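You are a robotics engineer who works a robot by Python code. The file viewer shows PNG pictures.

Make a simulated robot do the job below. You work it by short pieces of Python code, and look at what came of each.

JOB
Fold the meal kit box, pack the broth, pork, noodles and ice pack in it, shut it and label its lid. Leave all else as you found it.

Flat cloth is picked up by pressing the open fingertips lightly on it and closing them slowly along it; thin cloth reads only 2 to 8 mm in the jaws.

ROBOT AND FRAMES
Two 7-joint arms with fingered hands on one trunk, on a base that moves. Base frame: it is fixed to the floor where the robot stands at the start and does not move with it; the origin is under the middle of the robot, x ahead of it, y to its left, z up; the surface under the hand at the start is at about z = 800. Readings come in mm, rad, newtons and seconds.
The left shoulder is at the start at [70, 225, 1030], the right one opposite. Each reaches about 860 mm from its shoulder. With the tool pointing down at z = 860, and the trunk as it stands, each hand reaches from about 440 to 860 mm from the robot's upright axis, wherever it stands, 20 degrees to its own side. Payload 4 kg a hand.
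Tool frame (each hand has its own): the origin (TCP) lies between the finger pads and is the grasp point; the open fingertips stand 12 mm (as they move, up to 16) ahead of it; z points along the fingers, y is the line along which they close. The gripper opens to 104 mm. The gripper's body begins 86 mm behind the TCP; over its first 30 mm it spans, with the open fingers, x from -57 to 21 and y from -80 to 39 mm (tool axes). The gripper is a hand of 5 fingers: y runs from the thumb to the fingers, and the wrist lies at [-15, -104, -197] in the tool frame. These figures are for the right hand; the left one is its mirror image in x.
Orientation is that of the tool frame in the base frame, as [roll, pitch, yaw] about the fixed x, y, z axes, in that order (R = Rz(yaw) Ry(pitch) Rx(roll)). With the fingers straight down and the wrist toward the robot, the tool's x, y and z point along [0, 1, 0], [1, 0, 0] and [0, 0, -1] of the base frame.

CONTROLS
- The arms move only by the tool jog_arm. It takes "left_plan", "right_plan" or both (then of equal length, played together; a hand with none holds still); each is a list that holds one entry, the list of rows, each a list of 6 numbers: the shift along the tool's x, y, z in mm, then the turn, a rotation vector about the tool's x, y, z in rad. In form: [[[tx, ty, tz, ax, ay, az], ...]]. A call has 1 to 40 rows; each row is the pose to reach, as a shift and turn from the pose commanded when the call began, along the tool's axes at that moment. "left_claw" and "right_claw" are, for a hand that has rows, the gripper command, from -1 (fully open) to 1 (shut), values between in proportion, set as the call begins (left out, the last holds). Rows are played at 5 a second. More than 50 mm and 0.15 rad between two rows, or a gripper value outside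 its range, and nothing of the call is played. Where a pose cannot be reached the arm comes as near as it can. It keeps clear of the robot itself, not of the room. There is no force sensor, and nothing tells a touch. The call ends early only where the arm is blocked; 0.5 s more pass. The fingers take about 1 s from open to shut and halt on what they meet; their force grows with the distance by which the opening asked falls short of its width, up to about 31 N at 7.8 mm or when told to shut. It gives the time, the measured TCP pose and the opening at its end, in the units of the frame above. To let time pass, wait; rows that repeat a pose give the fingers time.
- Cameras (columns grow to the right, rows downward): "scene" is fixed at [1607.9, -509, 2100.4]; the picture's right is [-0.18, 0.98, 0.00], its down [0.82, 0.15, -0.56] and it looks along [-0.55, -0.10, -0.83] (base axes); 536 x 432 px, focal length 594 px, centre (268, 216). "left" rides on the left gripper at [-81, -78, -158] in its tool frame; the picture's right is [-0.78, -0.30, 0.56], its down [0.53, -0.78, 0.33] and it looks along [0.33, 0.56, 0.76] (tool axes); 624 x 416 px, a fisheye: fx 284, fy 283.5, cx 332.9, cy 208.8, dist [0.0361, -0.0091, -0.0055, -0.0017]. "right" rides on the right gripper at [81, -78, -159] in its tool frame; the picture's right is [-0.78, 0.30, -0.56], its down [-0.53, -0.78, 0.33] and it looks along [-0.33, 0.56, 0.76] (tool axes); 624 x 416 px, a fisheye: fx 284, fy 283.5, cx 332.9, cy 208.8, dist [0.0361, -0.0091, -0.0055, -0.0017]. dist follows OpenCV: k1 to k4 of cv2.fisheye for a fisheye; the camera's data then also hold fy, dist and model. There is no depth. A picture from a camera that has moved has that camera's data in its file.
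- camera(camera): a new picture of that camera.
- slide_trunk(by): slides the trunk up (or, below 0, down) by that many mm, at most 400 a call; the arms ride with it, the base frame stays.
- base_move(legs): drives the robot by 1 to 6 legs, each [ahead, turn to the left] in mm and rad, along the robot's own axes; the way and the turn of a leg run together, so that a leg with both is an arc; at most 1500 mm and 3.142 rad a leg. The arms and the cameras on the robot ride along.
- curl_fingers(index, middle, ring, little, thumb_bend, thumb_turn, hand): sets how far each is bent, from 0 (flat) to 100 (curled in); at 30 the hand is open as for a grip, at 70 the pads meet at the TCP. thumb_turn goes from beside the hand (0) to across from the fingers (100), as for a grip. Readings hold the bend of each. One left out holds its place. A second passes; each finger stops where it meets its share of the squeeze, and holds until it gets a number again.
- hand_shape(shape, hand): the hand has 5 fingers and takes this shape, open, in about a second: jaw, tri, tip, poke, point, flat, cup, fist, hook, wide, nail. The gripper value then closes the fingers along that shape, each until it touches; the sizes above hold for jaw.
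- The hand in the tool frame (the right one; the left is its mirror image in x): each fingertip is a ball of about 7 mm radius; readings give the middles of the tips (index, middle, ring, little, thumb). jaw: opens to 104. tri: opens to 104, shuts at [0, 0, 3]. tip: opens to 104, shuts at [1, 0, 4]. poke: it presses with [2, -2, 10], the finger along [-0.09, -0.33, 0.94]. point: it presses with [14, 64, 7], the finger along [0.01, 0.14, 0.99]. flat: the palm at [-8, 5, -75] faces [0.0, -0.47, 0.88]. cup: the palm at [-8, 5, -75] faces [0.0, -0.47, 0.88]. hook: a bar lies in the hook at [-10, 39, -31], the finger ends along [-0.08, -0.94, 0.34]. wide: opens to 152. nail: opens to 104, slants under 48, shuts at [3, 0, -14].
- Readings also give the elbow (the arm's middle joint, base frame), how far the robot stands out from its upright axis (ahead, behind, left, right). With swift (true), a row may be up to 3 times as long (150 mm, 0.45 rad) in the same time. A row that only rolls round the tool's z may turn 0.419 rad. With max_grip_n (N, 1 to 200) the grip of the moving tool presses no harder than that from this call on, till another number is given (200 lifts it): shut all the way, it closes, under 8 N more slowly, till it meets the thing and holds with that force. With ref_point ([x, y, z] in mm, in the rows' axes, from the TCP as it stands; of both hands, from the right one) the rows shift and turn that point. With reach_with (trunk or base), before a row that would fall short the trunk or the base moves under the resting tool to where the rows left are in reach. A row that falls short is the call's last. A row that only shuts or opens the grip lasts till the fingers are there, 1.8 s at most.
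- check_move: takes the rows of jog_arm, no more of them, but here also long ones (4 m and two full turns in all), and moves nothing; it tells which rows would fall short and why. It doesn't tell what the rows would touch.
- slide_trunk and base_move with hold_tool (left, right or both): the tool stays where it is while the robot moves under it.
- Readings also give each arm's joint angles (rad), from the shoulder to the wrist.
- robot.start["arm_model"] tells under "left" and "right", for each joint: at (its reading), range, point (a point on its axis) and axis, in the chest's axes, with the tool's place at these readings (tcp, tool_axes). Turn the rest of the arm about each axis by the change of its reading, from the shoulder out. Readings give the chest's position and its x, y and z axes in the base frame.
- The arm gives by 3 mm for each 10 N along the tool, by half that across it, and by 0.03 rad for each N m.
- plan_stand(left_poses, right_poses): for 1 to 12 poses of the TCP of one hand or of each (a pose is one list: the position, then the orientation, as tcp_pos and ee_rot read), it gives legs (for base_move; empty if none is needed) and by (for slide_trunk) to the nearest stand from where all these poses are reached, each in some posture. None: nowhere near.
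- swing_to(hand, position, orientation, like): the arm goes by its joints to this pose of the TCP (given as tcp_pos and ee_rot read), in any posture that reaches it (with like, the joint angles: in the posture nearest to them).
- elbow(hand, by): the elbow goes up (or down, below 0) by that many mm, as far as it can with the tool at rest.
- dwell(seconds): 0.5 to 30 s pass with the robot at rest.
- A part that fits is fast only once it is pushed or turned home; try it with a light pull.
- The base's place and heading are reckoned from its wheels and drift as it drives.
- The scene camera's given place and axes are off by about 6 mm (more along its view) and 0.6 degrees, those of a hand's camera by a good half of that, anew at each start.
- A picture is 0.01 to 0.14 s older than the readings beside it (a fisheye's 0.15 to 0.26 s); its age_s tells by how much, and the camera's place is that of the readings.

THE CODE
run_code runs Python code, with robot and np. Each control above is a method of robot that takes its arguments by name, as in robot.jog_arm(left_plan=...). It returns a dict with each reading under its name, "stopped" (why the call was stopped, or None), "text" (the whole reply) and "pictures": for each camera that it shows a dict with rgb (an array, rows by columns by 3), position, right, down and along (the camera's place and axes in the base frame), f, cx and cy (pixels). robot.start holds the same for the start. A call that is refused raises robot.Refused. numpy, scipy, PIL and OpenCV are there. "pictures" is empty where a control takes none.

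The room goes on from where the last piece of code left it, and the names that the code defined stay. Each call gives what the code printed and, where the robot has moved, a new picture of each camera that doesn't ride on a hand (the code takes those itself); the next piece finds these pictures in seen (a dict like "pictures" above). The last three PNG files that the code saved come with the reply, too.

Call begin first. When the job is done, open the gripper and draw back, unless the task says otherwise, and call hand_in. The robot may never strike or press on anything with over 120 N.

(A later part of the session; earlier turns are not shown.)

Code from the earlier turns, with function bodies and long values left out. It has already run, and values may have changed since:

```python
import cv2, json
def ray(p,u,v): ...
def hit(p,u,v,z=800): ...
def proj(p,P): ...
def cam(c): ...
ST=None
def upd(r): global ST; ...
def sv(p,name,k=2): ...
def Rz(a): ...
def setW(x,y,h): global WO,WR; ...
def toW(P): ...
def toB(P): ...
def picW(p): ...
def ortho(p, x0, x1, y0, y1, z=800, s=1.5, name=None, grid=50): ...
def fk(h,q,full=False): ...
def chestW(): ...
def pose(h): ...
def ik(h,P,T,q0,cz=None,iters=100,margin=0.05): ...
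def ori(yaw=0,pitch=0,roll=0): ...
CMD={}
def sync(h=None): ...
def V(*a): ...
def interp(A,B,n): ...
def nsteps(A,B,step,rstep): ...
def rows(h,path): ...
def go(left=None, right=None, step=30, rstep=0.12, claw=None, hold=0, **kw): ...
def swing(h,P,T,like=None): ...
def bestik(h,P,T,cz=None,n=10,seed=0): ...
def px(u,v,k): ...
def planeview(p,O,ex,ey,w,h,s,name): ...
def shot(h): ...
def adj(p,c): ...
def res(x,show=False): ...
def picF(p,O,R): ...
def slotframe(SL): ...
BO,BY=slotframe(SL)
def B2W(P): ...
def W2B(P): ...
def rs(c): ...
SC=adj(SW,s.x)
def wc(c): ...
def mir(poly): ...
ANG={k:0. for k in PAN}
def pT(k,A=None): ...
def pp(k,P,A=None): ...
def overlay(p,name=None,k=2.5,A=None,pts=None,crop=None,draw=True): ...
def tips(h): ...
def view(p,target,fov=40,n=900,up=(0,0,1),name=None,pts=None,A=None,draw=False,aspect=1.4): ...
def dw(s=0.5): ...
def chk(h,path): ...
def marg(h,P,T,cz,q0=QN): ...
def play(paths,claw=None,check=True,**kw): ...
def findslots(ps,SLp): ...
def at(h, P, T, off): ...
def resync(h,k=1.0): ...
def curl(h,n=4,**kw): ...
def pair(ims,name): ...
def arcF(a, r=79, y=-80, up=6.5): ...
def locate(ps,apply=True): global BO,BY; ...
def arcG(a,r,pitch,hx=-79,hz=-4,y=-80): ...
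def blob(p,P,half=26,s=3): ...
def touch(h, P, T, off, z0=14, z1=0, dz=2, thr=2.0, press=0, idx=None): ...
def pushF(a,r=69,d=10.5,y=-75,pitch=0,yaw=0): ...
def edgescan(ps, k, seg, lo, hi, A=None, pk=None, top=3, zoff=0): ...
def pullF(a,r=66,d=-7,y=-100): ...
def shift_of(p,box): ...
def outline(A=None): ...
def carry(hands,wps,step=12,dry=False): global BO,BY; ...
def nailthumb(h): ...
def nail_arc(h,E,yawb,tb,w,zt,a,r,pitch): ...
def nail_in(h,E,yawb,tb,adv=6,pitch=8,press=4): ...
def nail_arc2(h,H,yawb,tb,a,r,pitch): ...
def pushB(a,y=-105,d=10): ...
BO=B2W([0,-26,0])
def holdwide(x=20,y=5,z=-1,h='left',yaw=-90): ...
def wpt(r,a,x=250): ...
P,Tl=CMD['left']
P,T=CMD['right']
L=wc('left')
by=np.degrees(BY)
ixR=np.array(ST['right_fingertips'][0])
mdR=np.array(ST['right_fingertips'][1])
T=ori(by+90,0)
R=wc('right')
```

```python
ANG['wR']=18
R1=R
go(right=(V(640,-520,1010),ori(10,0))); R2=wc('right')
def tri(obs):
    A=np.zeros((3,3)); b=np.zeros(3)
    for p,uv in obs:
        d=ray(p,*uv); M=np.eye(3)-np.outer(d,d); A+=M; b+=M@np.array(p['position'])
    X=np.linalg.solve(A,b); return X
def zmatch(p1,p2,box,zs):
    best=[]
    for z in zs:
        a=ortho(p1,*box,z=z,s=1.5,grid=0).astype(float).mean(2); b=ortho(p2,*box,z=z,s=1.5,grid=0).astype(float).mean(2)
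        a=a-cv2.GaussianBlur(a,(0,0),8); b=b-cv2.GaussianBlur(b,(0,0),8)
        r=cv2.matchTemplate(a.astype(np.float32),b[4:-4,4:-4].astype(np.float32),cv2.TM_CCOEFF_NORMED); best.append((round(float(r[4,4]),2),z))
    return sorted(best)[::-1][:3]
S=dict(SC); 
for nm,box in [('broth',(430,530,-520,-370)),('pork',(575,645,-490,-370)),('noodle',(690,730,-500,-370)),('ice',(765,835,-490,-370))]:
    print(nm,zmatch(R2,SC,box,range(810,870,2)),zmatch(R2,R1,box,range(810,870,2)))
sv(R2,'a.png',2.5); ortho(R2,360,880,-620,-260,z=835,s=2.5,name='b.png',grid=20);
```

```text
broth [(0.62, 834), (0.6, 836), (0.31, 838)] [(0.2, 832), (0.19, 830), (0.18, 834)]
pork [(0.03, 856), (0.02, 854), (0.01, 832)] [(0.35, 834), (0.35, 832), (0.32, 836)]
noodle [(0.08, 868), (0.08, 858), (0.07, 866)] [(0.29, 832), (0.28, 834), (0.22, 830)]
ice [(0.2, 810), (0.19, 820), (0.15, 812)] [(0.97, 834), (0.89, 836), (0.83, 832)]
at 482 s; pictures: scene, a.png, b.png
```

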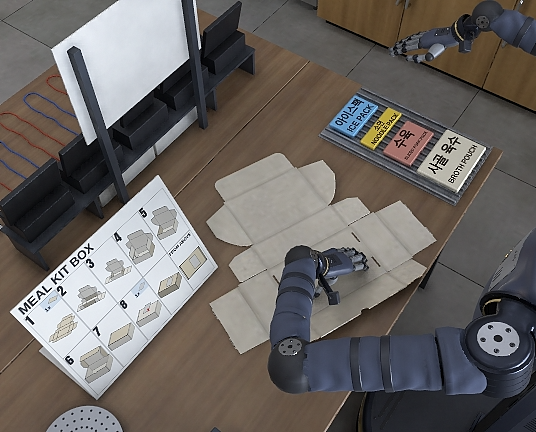

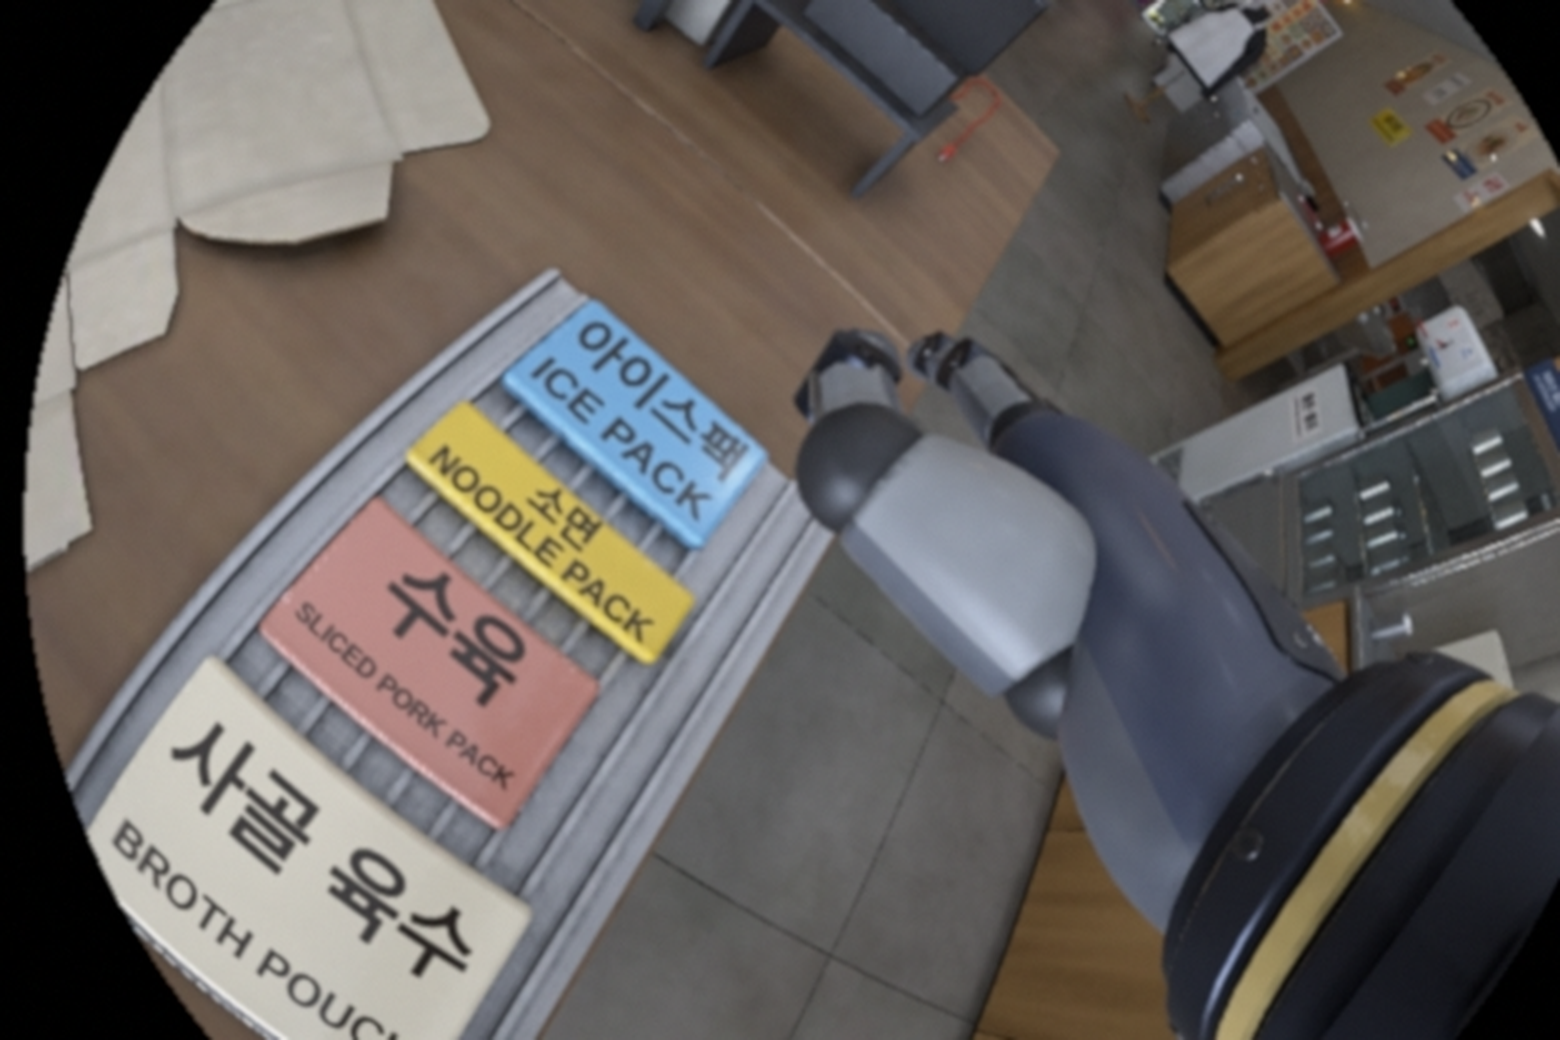

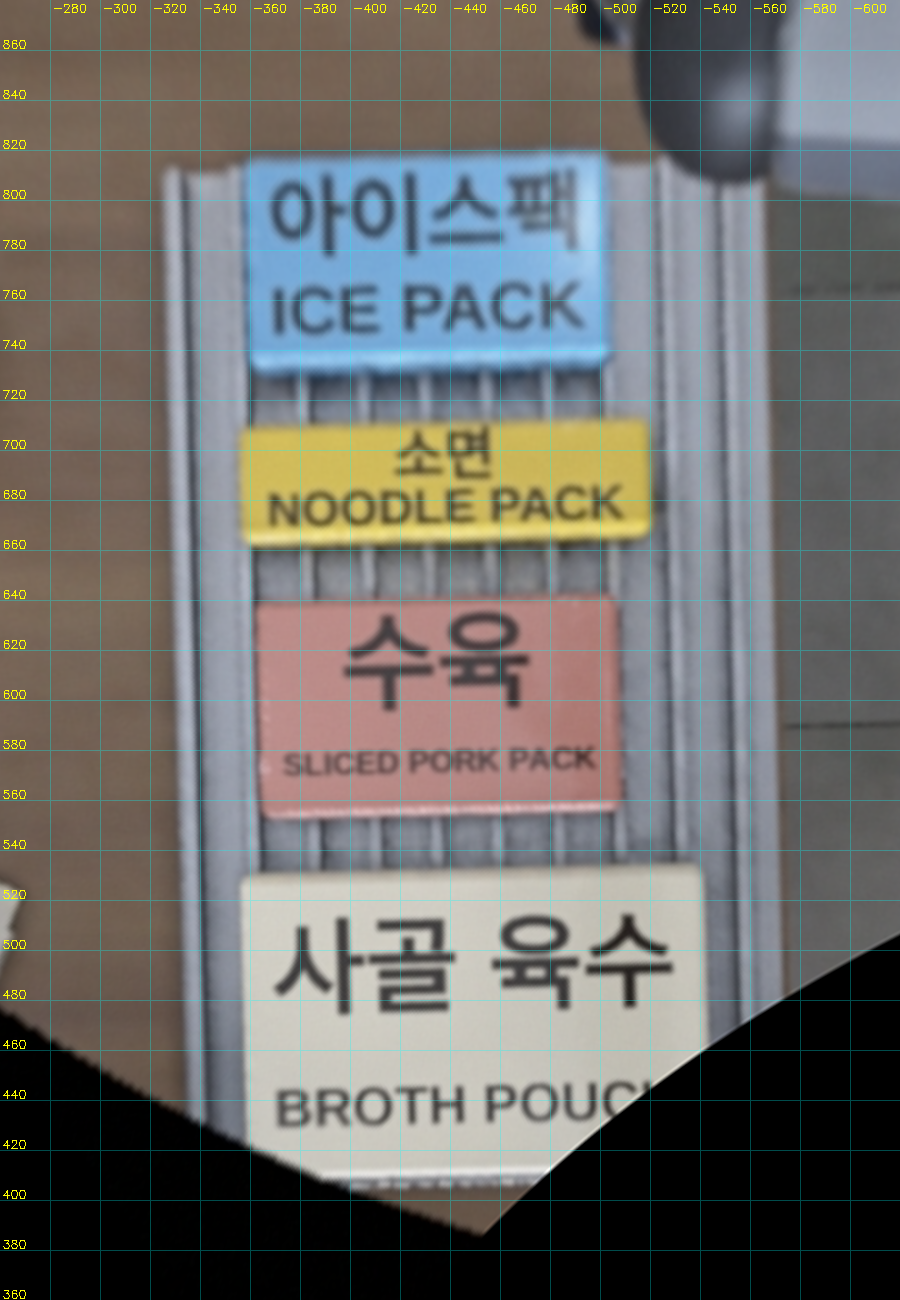

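```python
T=ori(by+90,12)
go(right=[at('right',B2W([232,-205,90]),T,mdR),at('right',B2W([232,-200,18]),T,mdR)],step=25); resync('right',0.7)
for z in [8,5,3]:
    go(right=at('right',B2W([232,-198,z]),T,mdR),hold=1); t=W2B(tips('right')); print(z,t[:,2])
    if t[1,2]-z>1.0: break
z=z+1.5
go(right=at('right',B2W([232,-150,z]),T,mdR),step=8); print(W2B(tips('right')))
go(right=at('right',B2W([232,-100,z+2]),T,mdR),step=8); print(W2B(tips('right')))
R=wc('right'); L=wc('left'); locate([L],False); S=wc('scene'); A={**ANG,'B':6}; overlay(R,'b.png',A=A);  overlay(S,'s.png',4,A=A,crop=(150,100,470,400));
```

```text
8 [ 9.9  5.8  9.4 17.  26.6]
5 [ 7.8  3.7  7.3 14.9 25.4]
3 [ 7.   2.9  6.5 14.1 23.8]
[[ 210.7 -162.4    7.5]
 [ 234.2 -151.1    3.4]
 [ 255.4 -160.3    7. ]
 [ 278.  -183.6   14.6]
 [ 183.5 -219.1   24.3]]
[[ 211.9 -112.1    8.9]
 [ 235.1 -101.6    4.4]
 [ 256.3 -109.6    8.7]
 [ 278.8 -133.    16.3]
 [ 183.7 -168.    26.4]]
slots not found 0
at 492 s; pictures: scene, b.png, s.png
```

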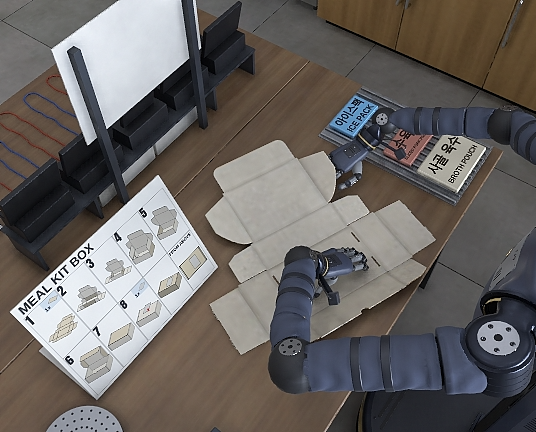

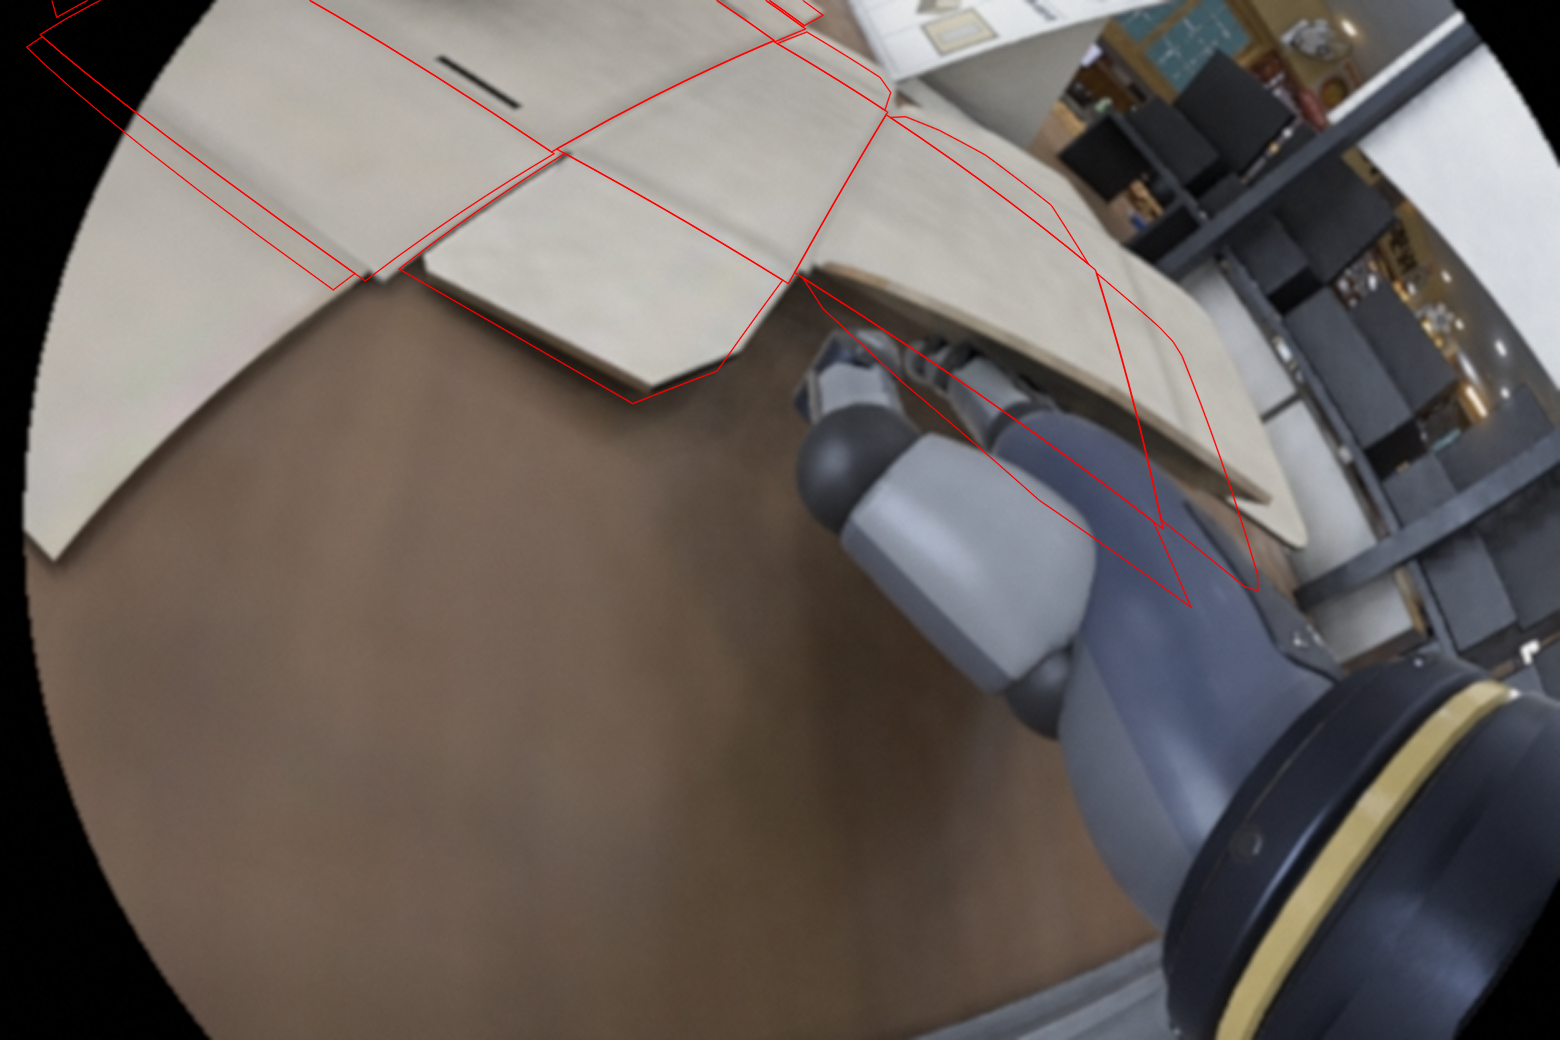

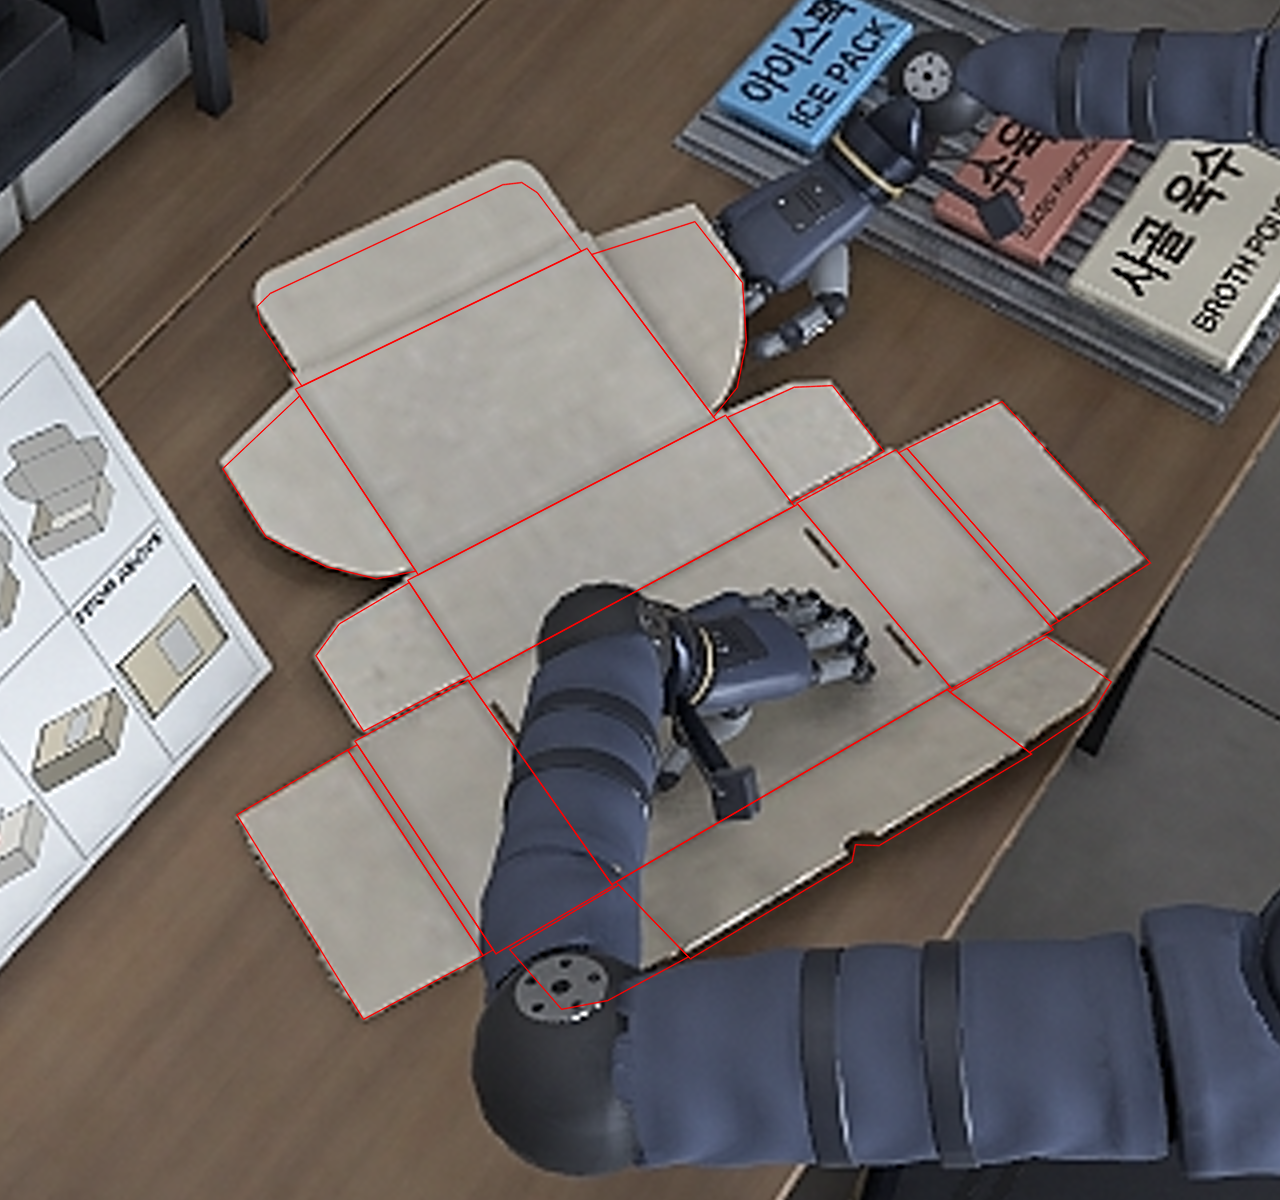

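```python
def pushB(a,y=-97,d=10):
    r=np.interp(a,[10,25,40,55,70],[128,115,96,80,70]); yw=np.interp(a,[20,60,110,150],[90,115,115,100]); pt=np.interp(a,[60,100],[12,0]); a=np.radians(a)
    return at('right',B2W([82+r*np.cos(a)+d*np.sin(a),y,-1+r*np.sin(a)-d*np.cos(a)]),ori(np.degrees(BY)+yw,pt),ixR)
go(right=[pushB(15,y=-106),pushB(20,y=-100)]+[pushB(a) for a in range(25,56,5)],step=6)
print(W2B(tips('right')))
R=wc('right'); L=wc('left'); S=wc('scene'); A={**ANG,'B':55}; overlay(R,'b.png',A=A); overlay(L,'a.png',A=A); overlay(S,'s.png',4,A=A,crop=(150,100,470,400));
```

```text
right err [3.5 0.  0.5] 0.019
[[ 144.   -94.2   58.6]
 [ 158.8  -77.    55.5]
 [ 182.1  -77.    59.1]
 [ 211.6  -90.8   66.4]
 [ 135.5 -157.6   76.8]]
at 496 s; pictures: scene, b.png, a.png, s.png
```

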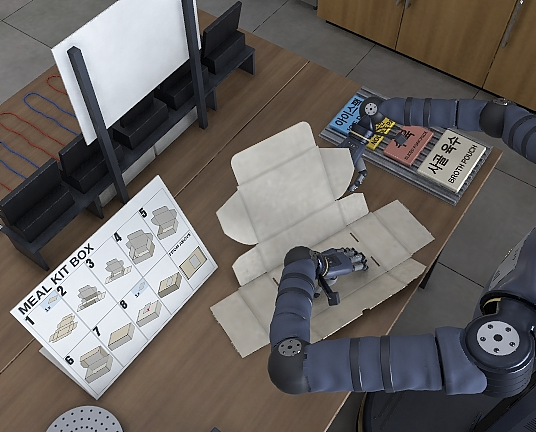

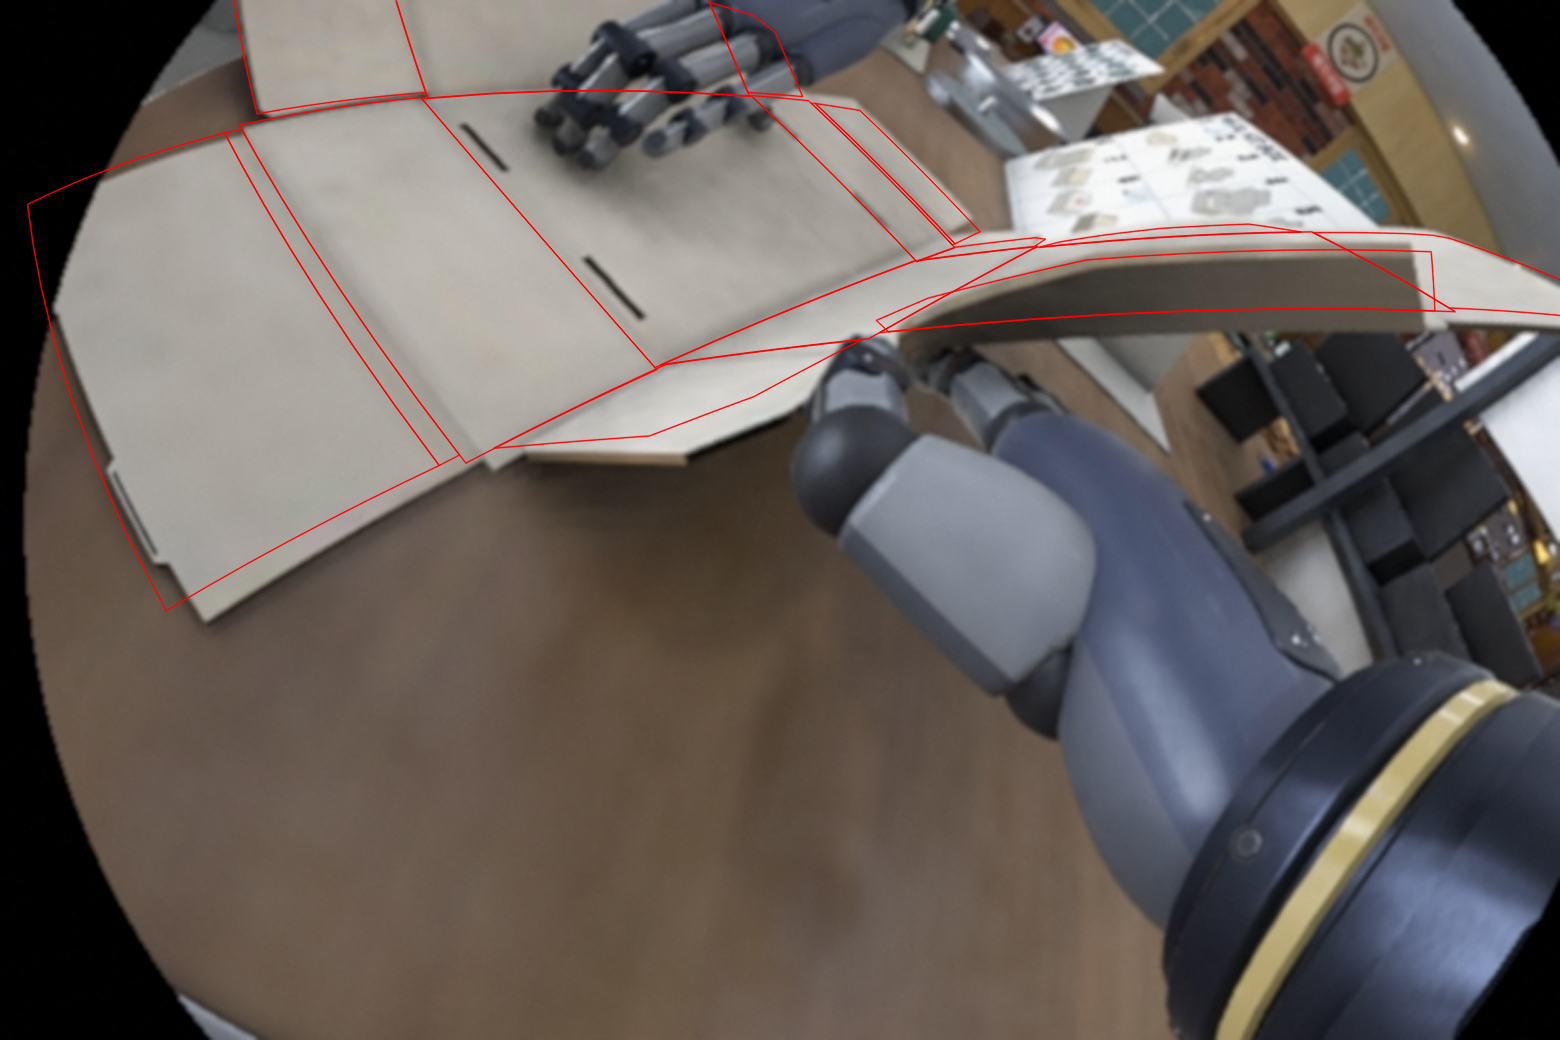

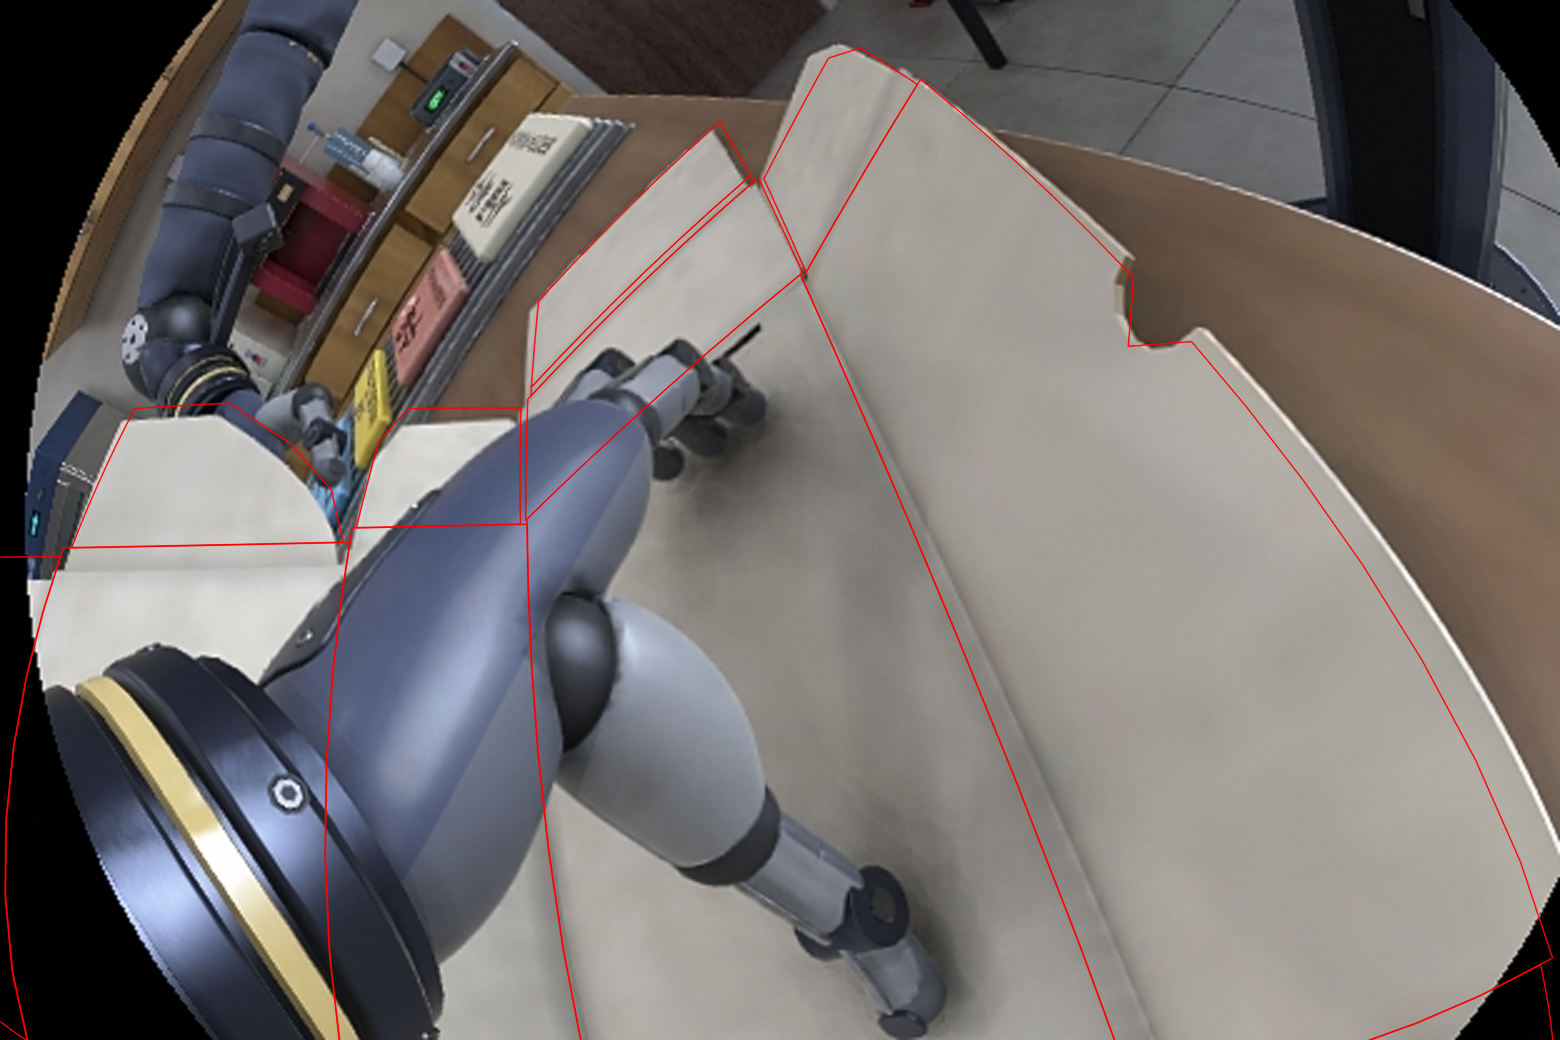

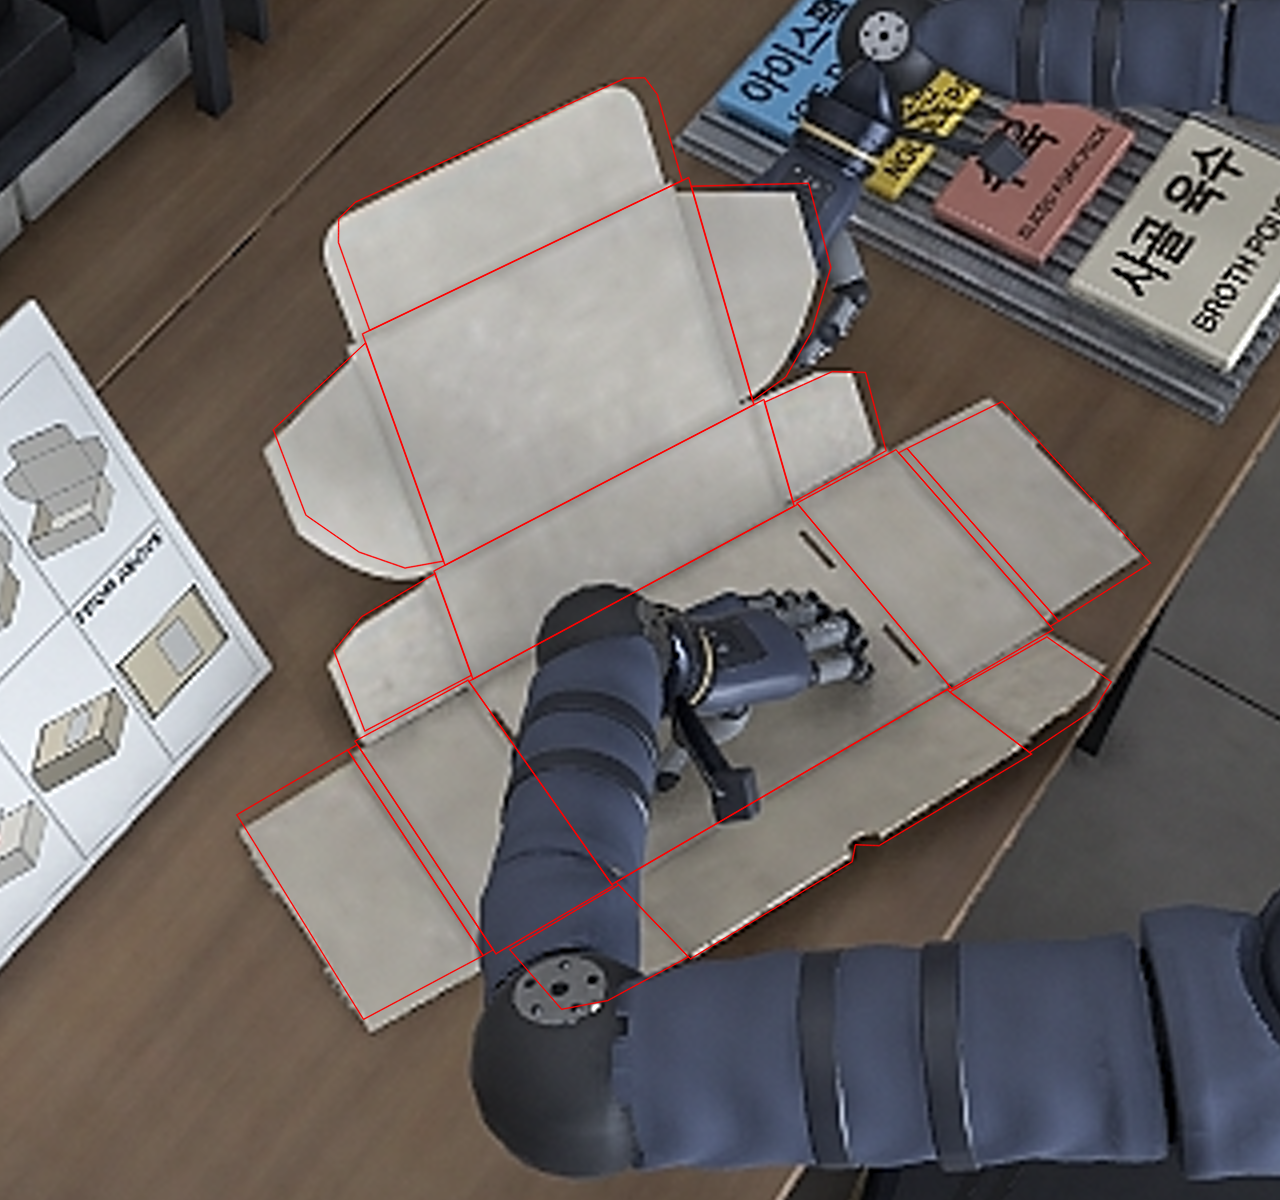

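```python
print(BO,BY,ANG)
S=wc('scene'); L=wc('left'); R=wc('right')
overlay(S,'s.png',4,crop=(150,100,470,400))
overlay(L,'l.png',2)
overlay(R,'r.png',2)
```

```text
[561.4  51.4 804.8] -0.37808696436296757 {'base': 0.0, 'F': 24, 'B': 0, 'lid': 0.0, 'tuck': 0.0, 'eFL': 0.0, 'eBL': 0.0, 'wL': 0.0, 'SL': 0.0, 'TL': 0.0, 'IL': 0.0, 'eFR': 0.0, 'eBR': 0.0, 'wR': 18, 'SR': 0.0, 'TR': 0.0, 'IR': 0.0}
at 496 s; pictures: s.png, l.png, r.png
```

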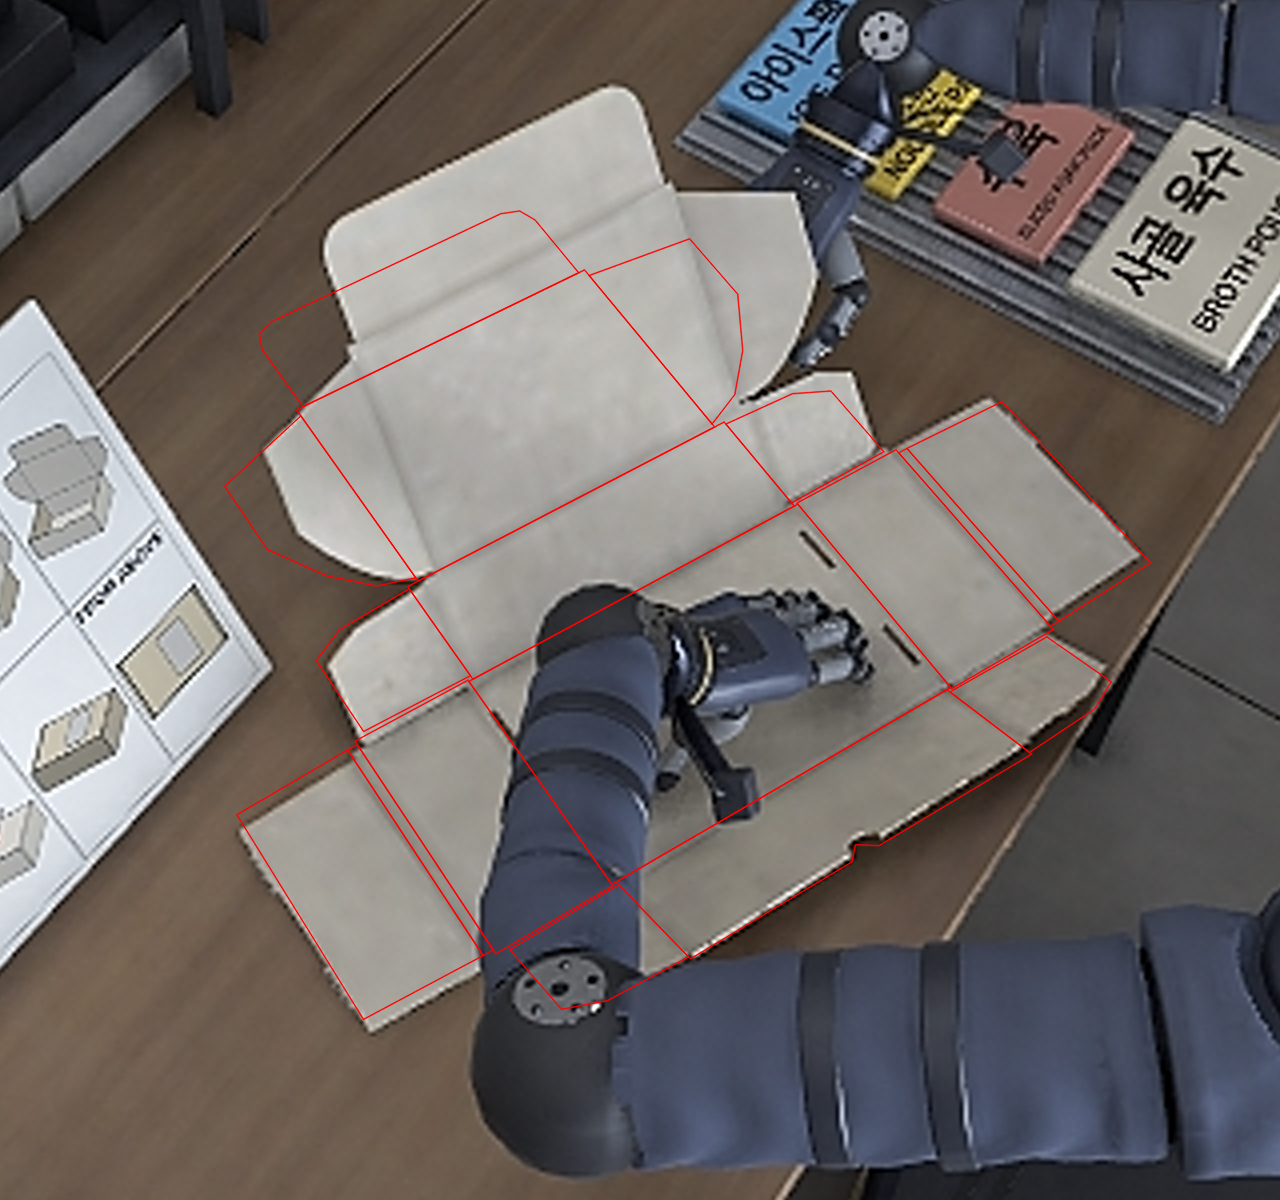

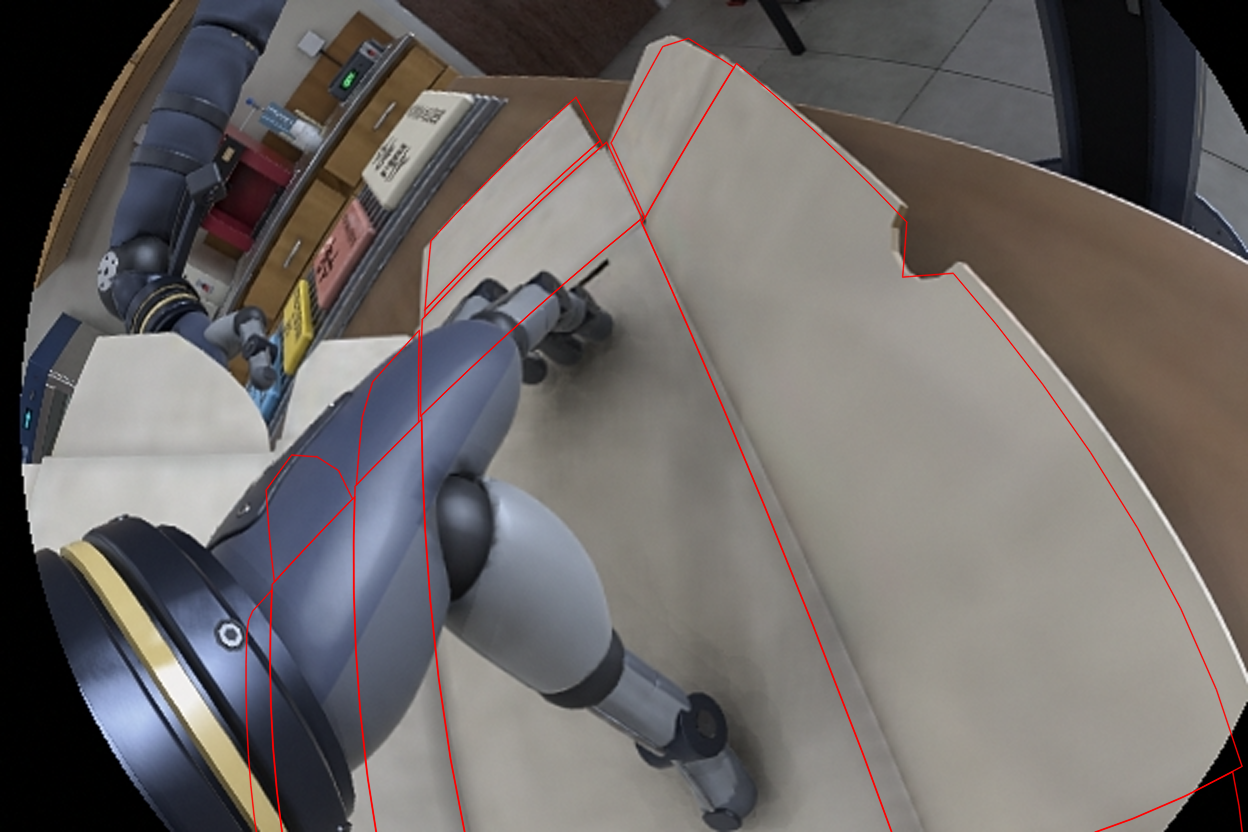

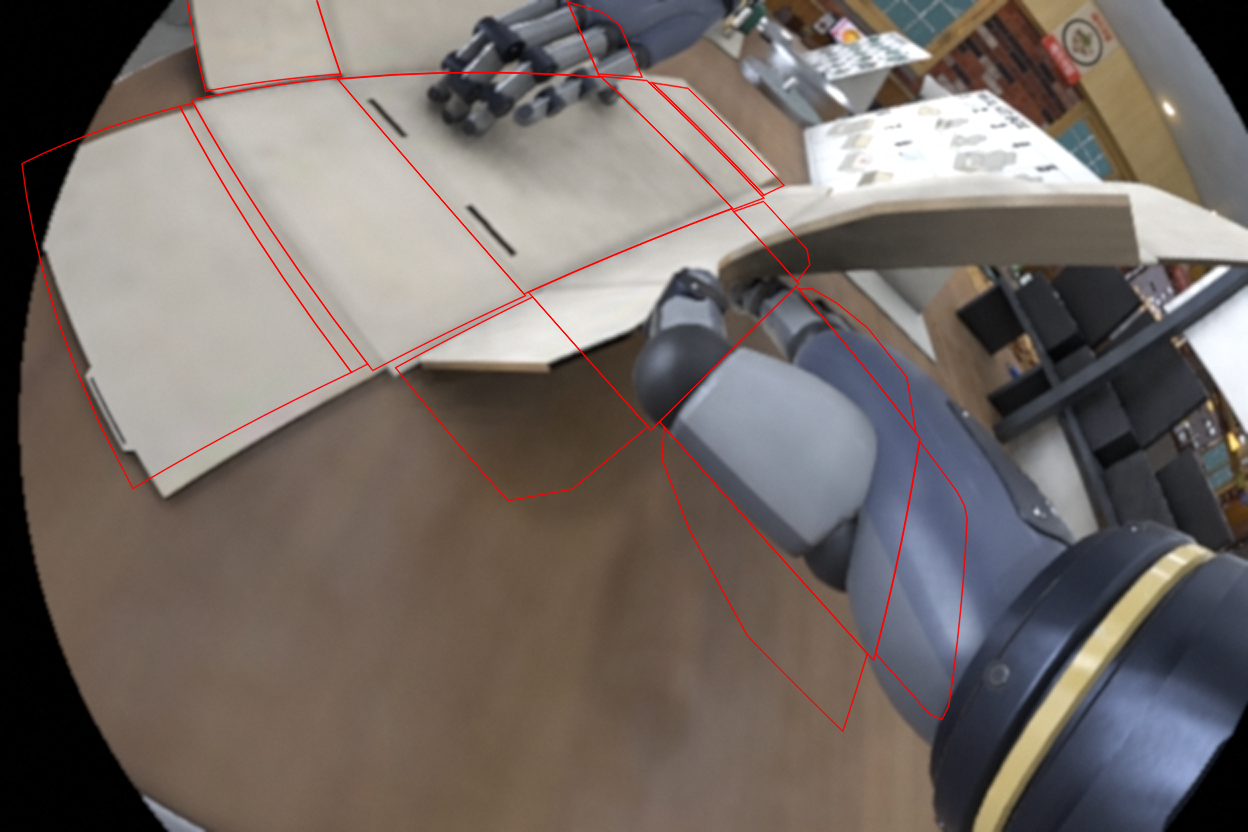

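```python
locate([R])
ANG['B']=53
go(right=[pushB(a) for a in (62,70,78,86)],step=12,hold=1)
print(W2B(tips('right')))
ANG['B']=84
S=wc('scene'); L=wc('left'); R=wc('right')
overlay(S,'s.png',4,crop=(150,100,470,400))
overlay(L,'l.png',2)
overlay(R,'r.png',2)
```

```text
shift [-3.5  5.5] turn 1.62 n 2 res 0.9
box [560.2  57.8 804.8] -20.05
right err [ 3.2 -0.9 -1.6] 0.016
[[ 105.6  -95.3   64.8]
 [ 118.6  -77.6   61.2]
 [ 141.5  -75.8   66.1]
 [ 171.1  -86.9   76.8]
 [  97.8 -156.2   92.4]]
at 498 s; pictures: scene, s.png, l.png, r.png
```

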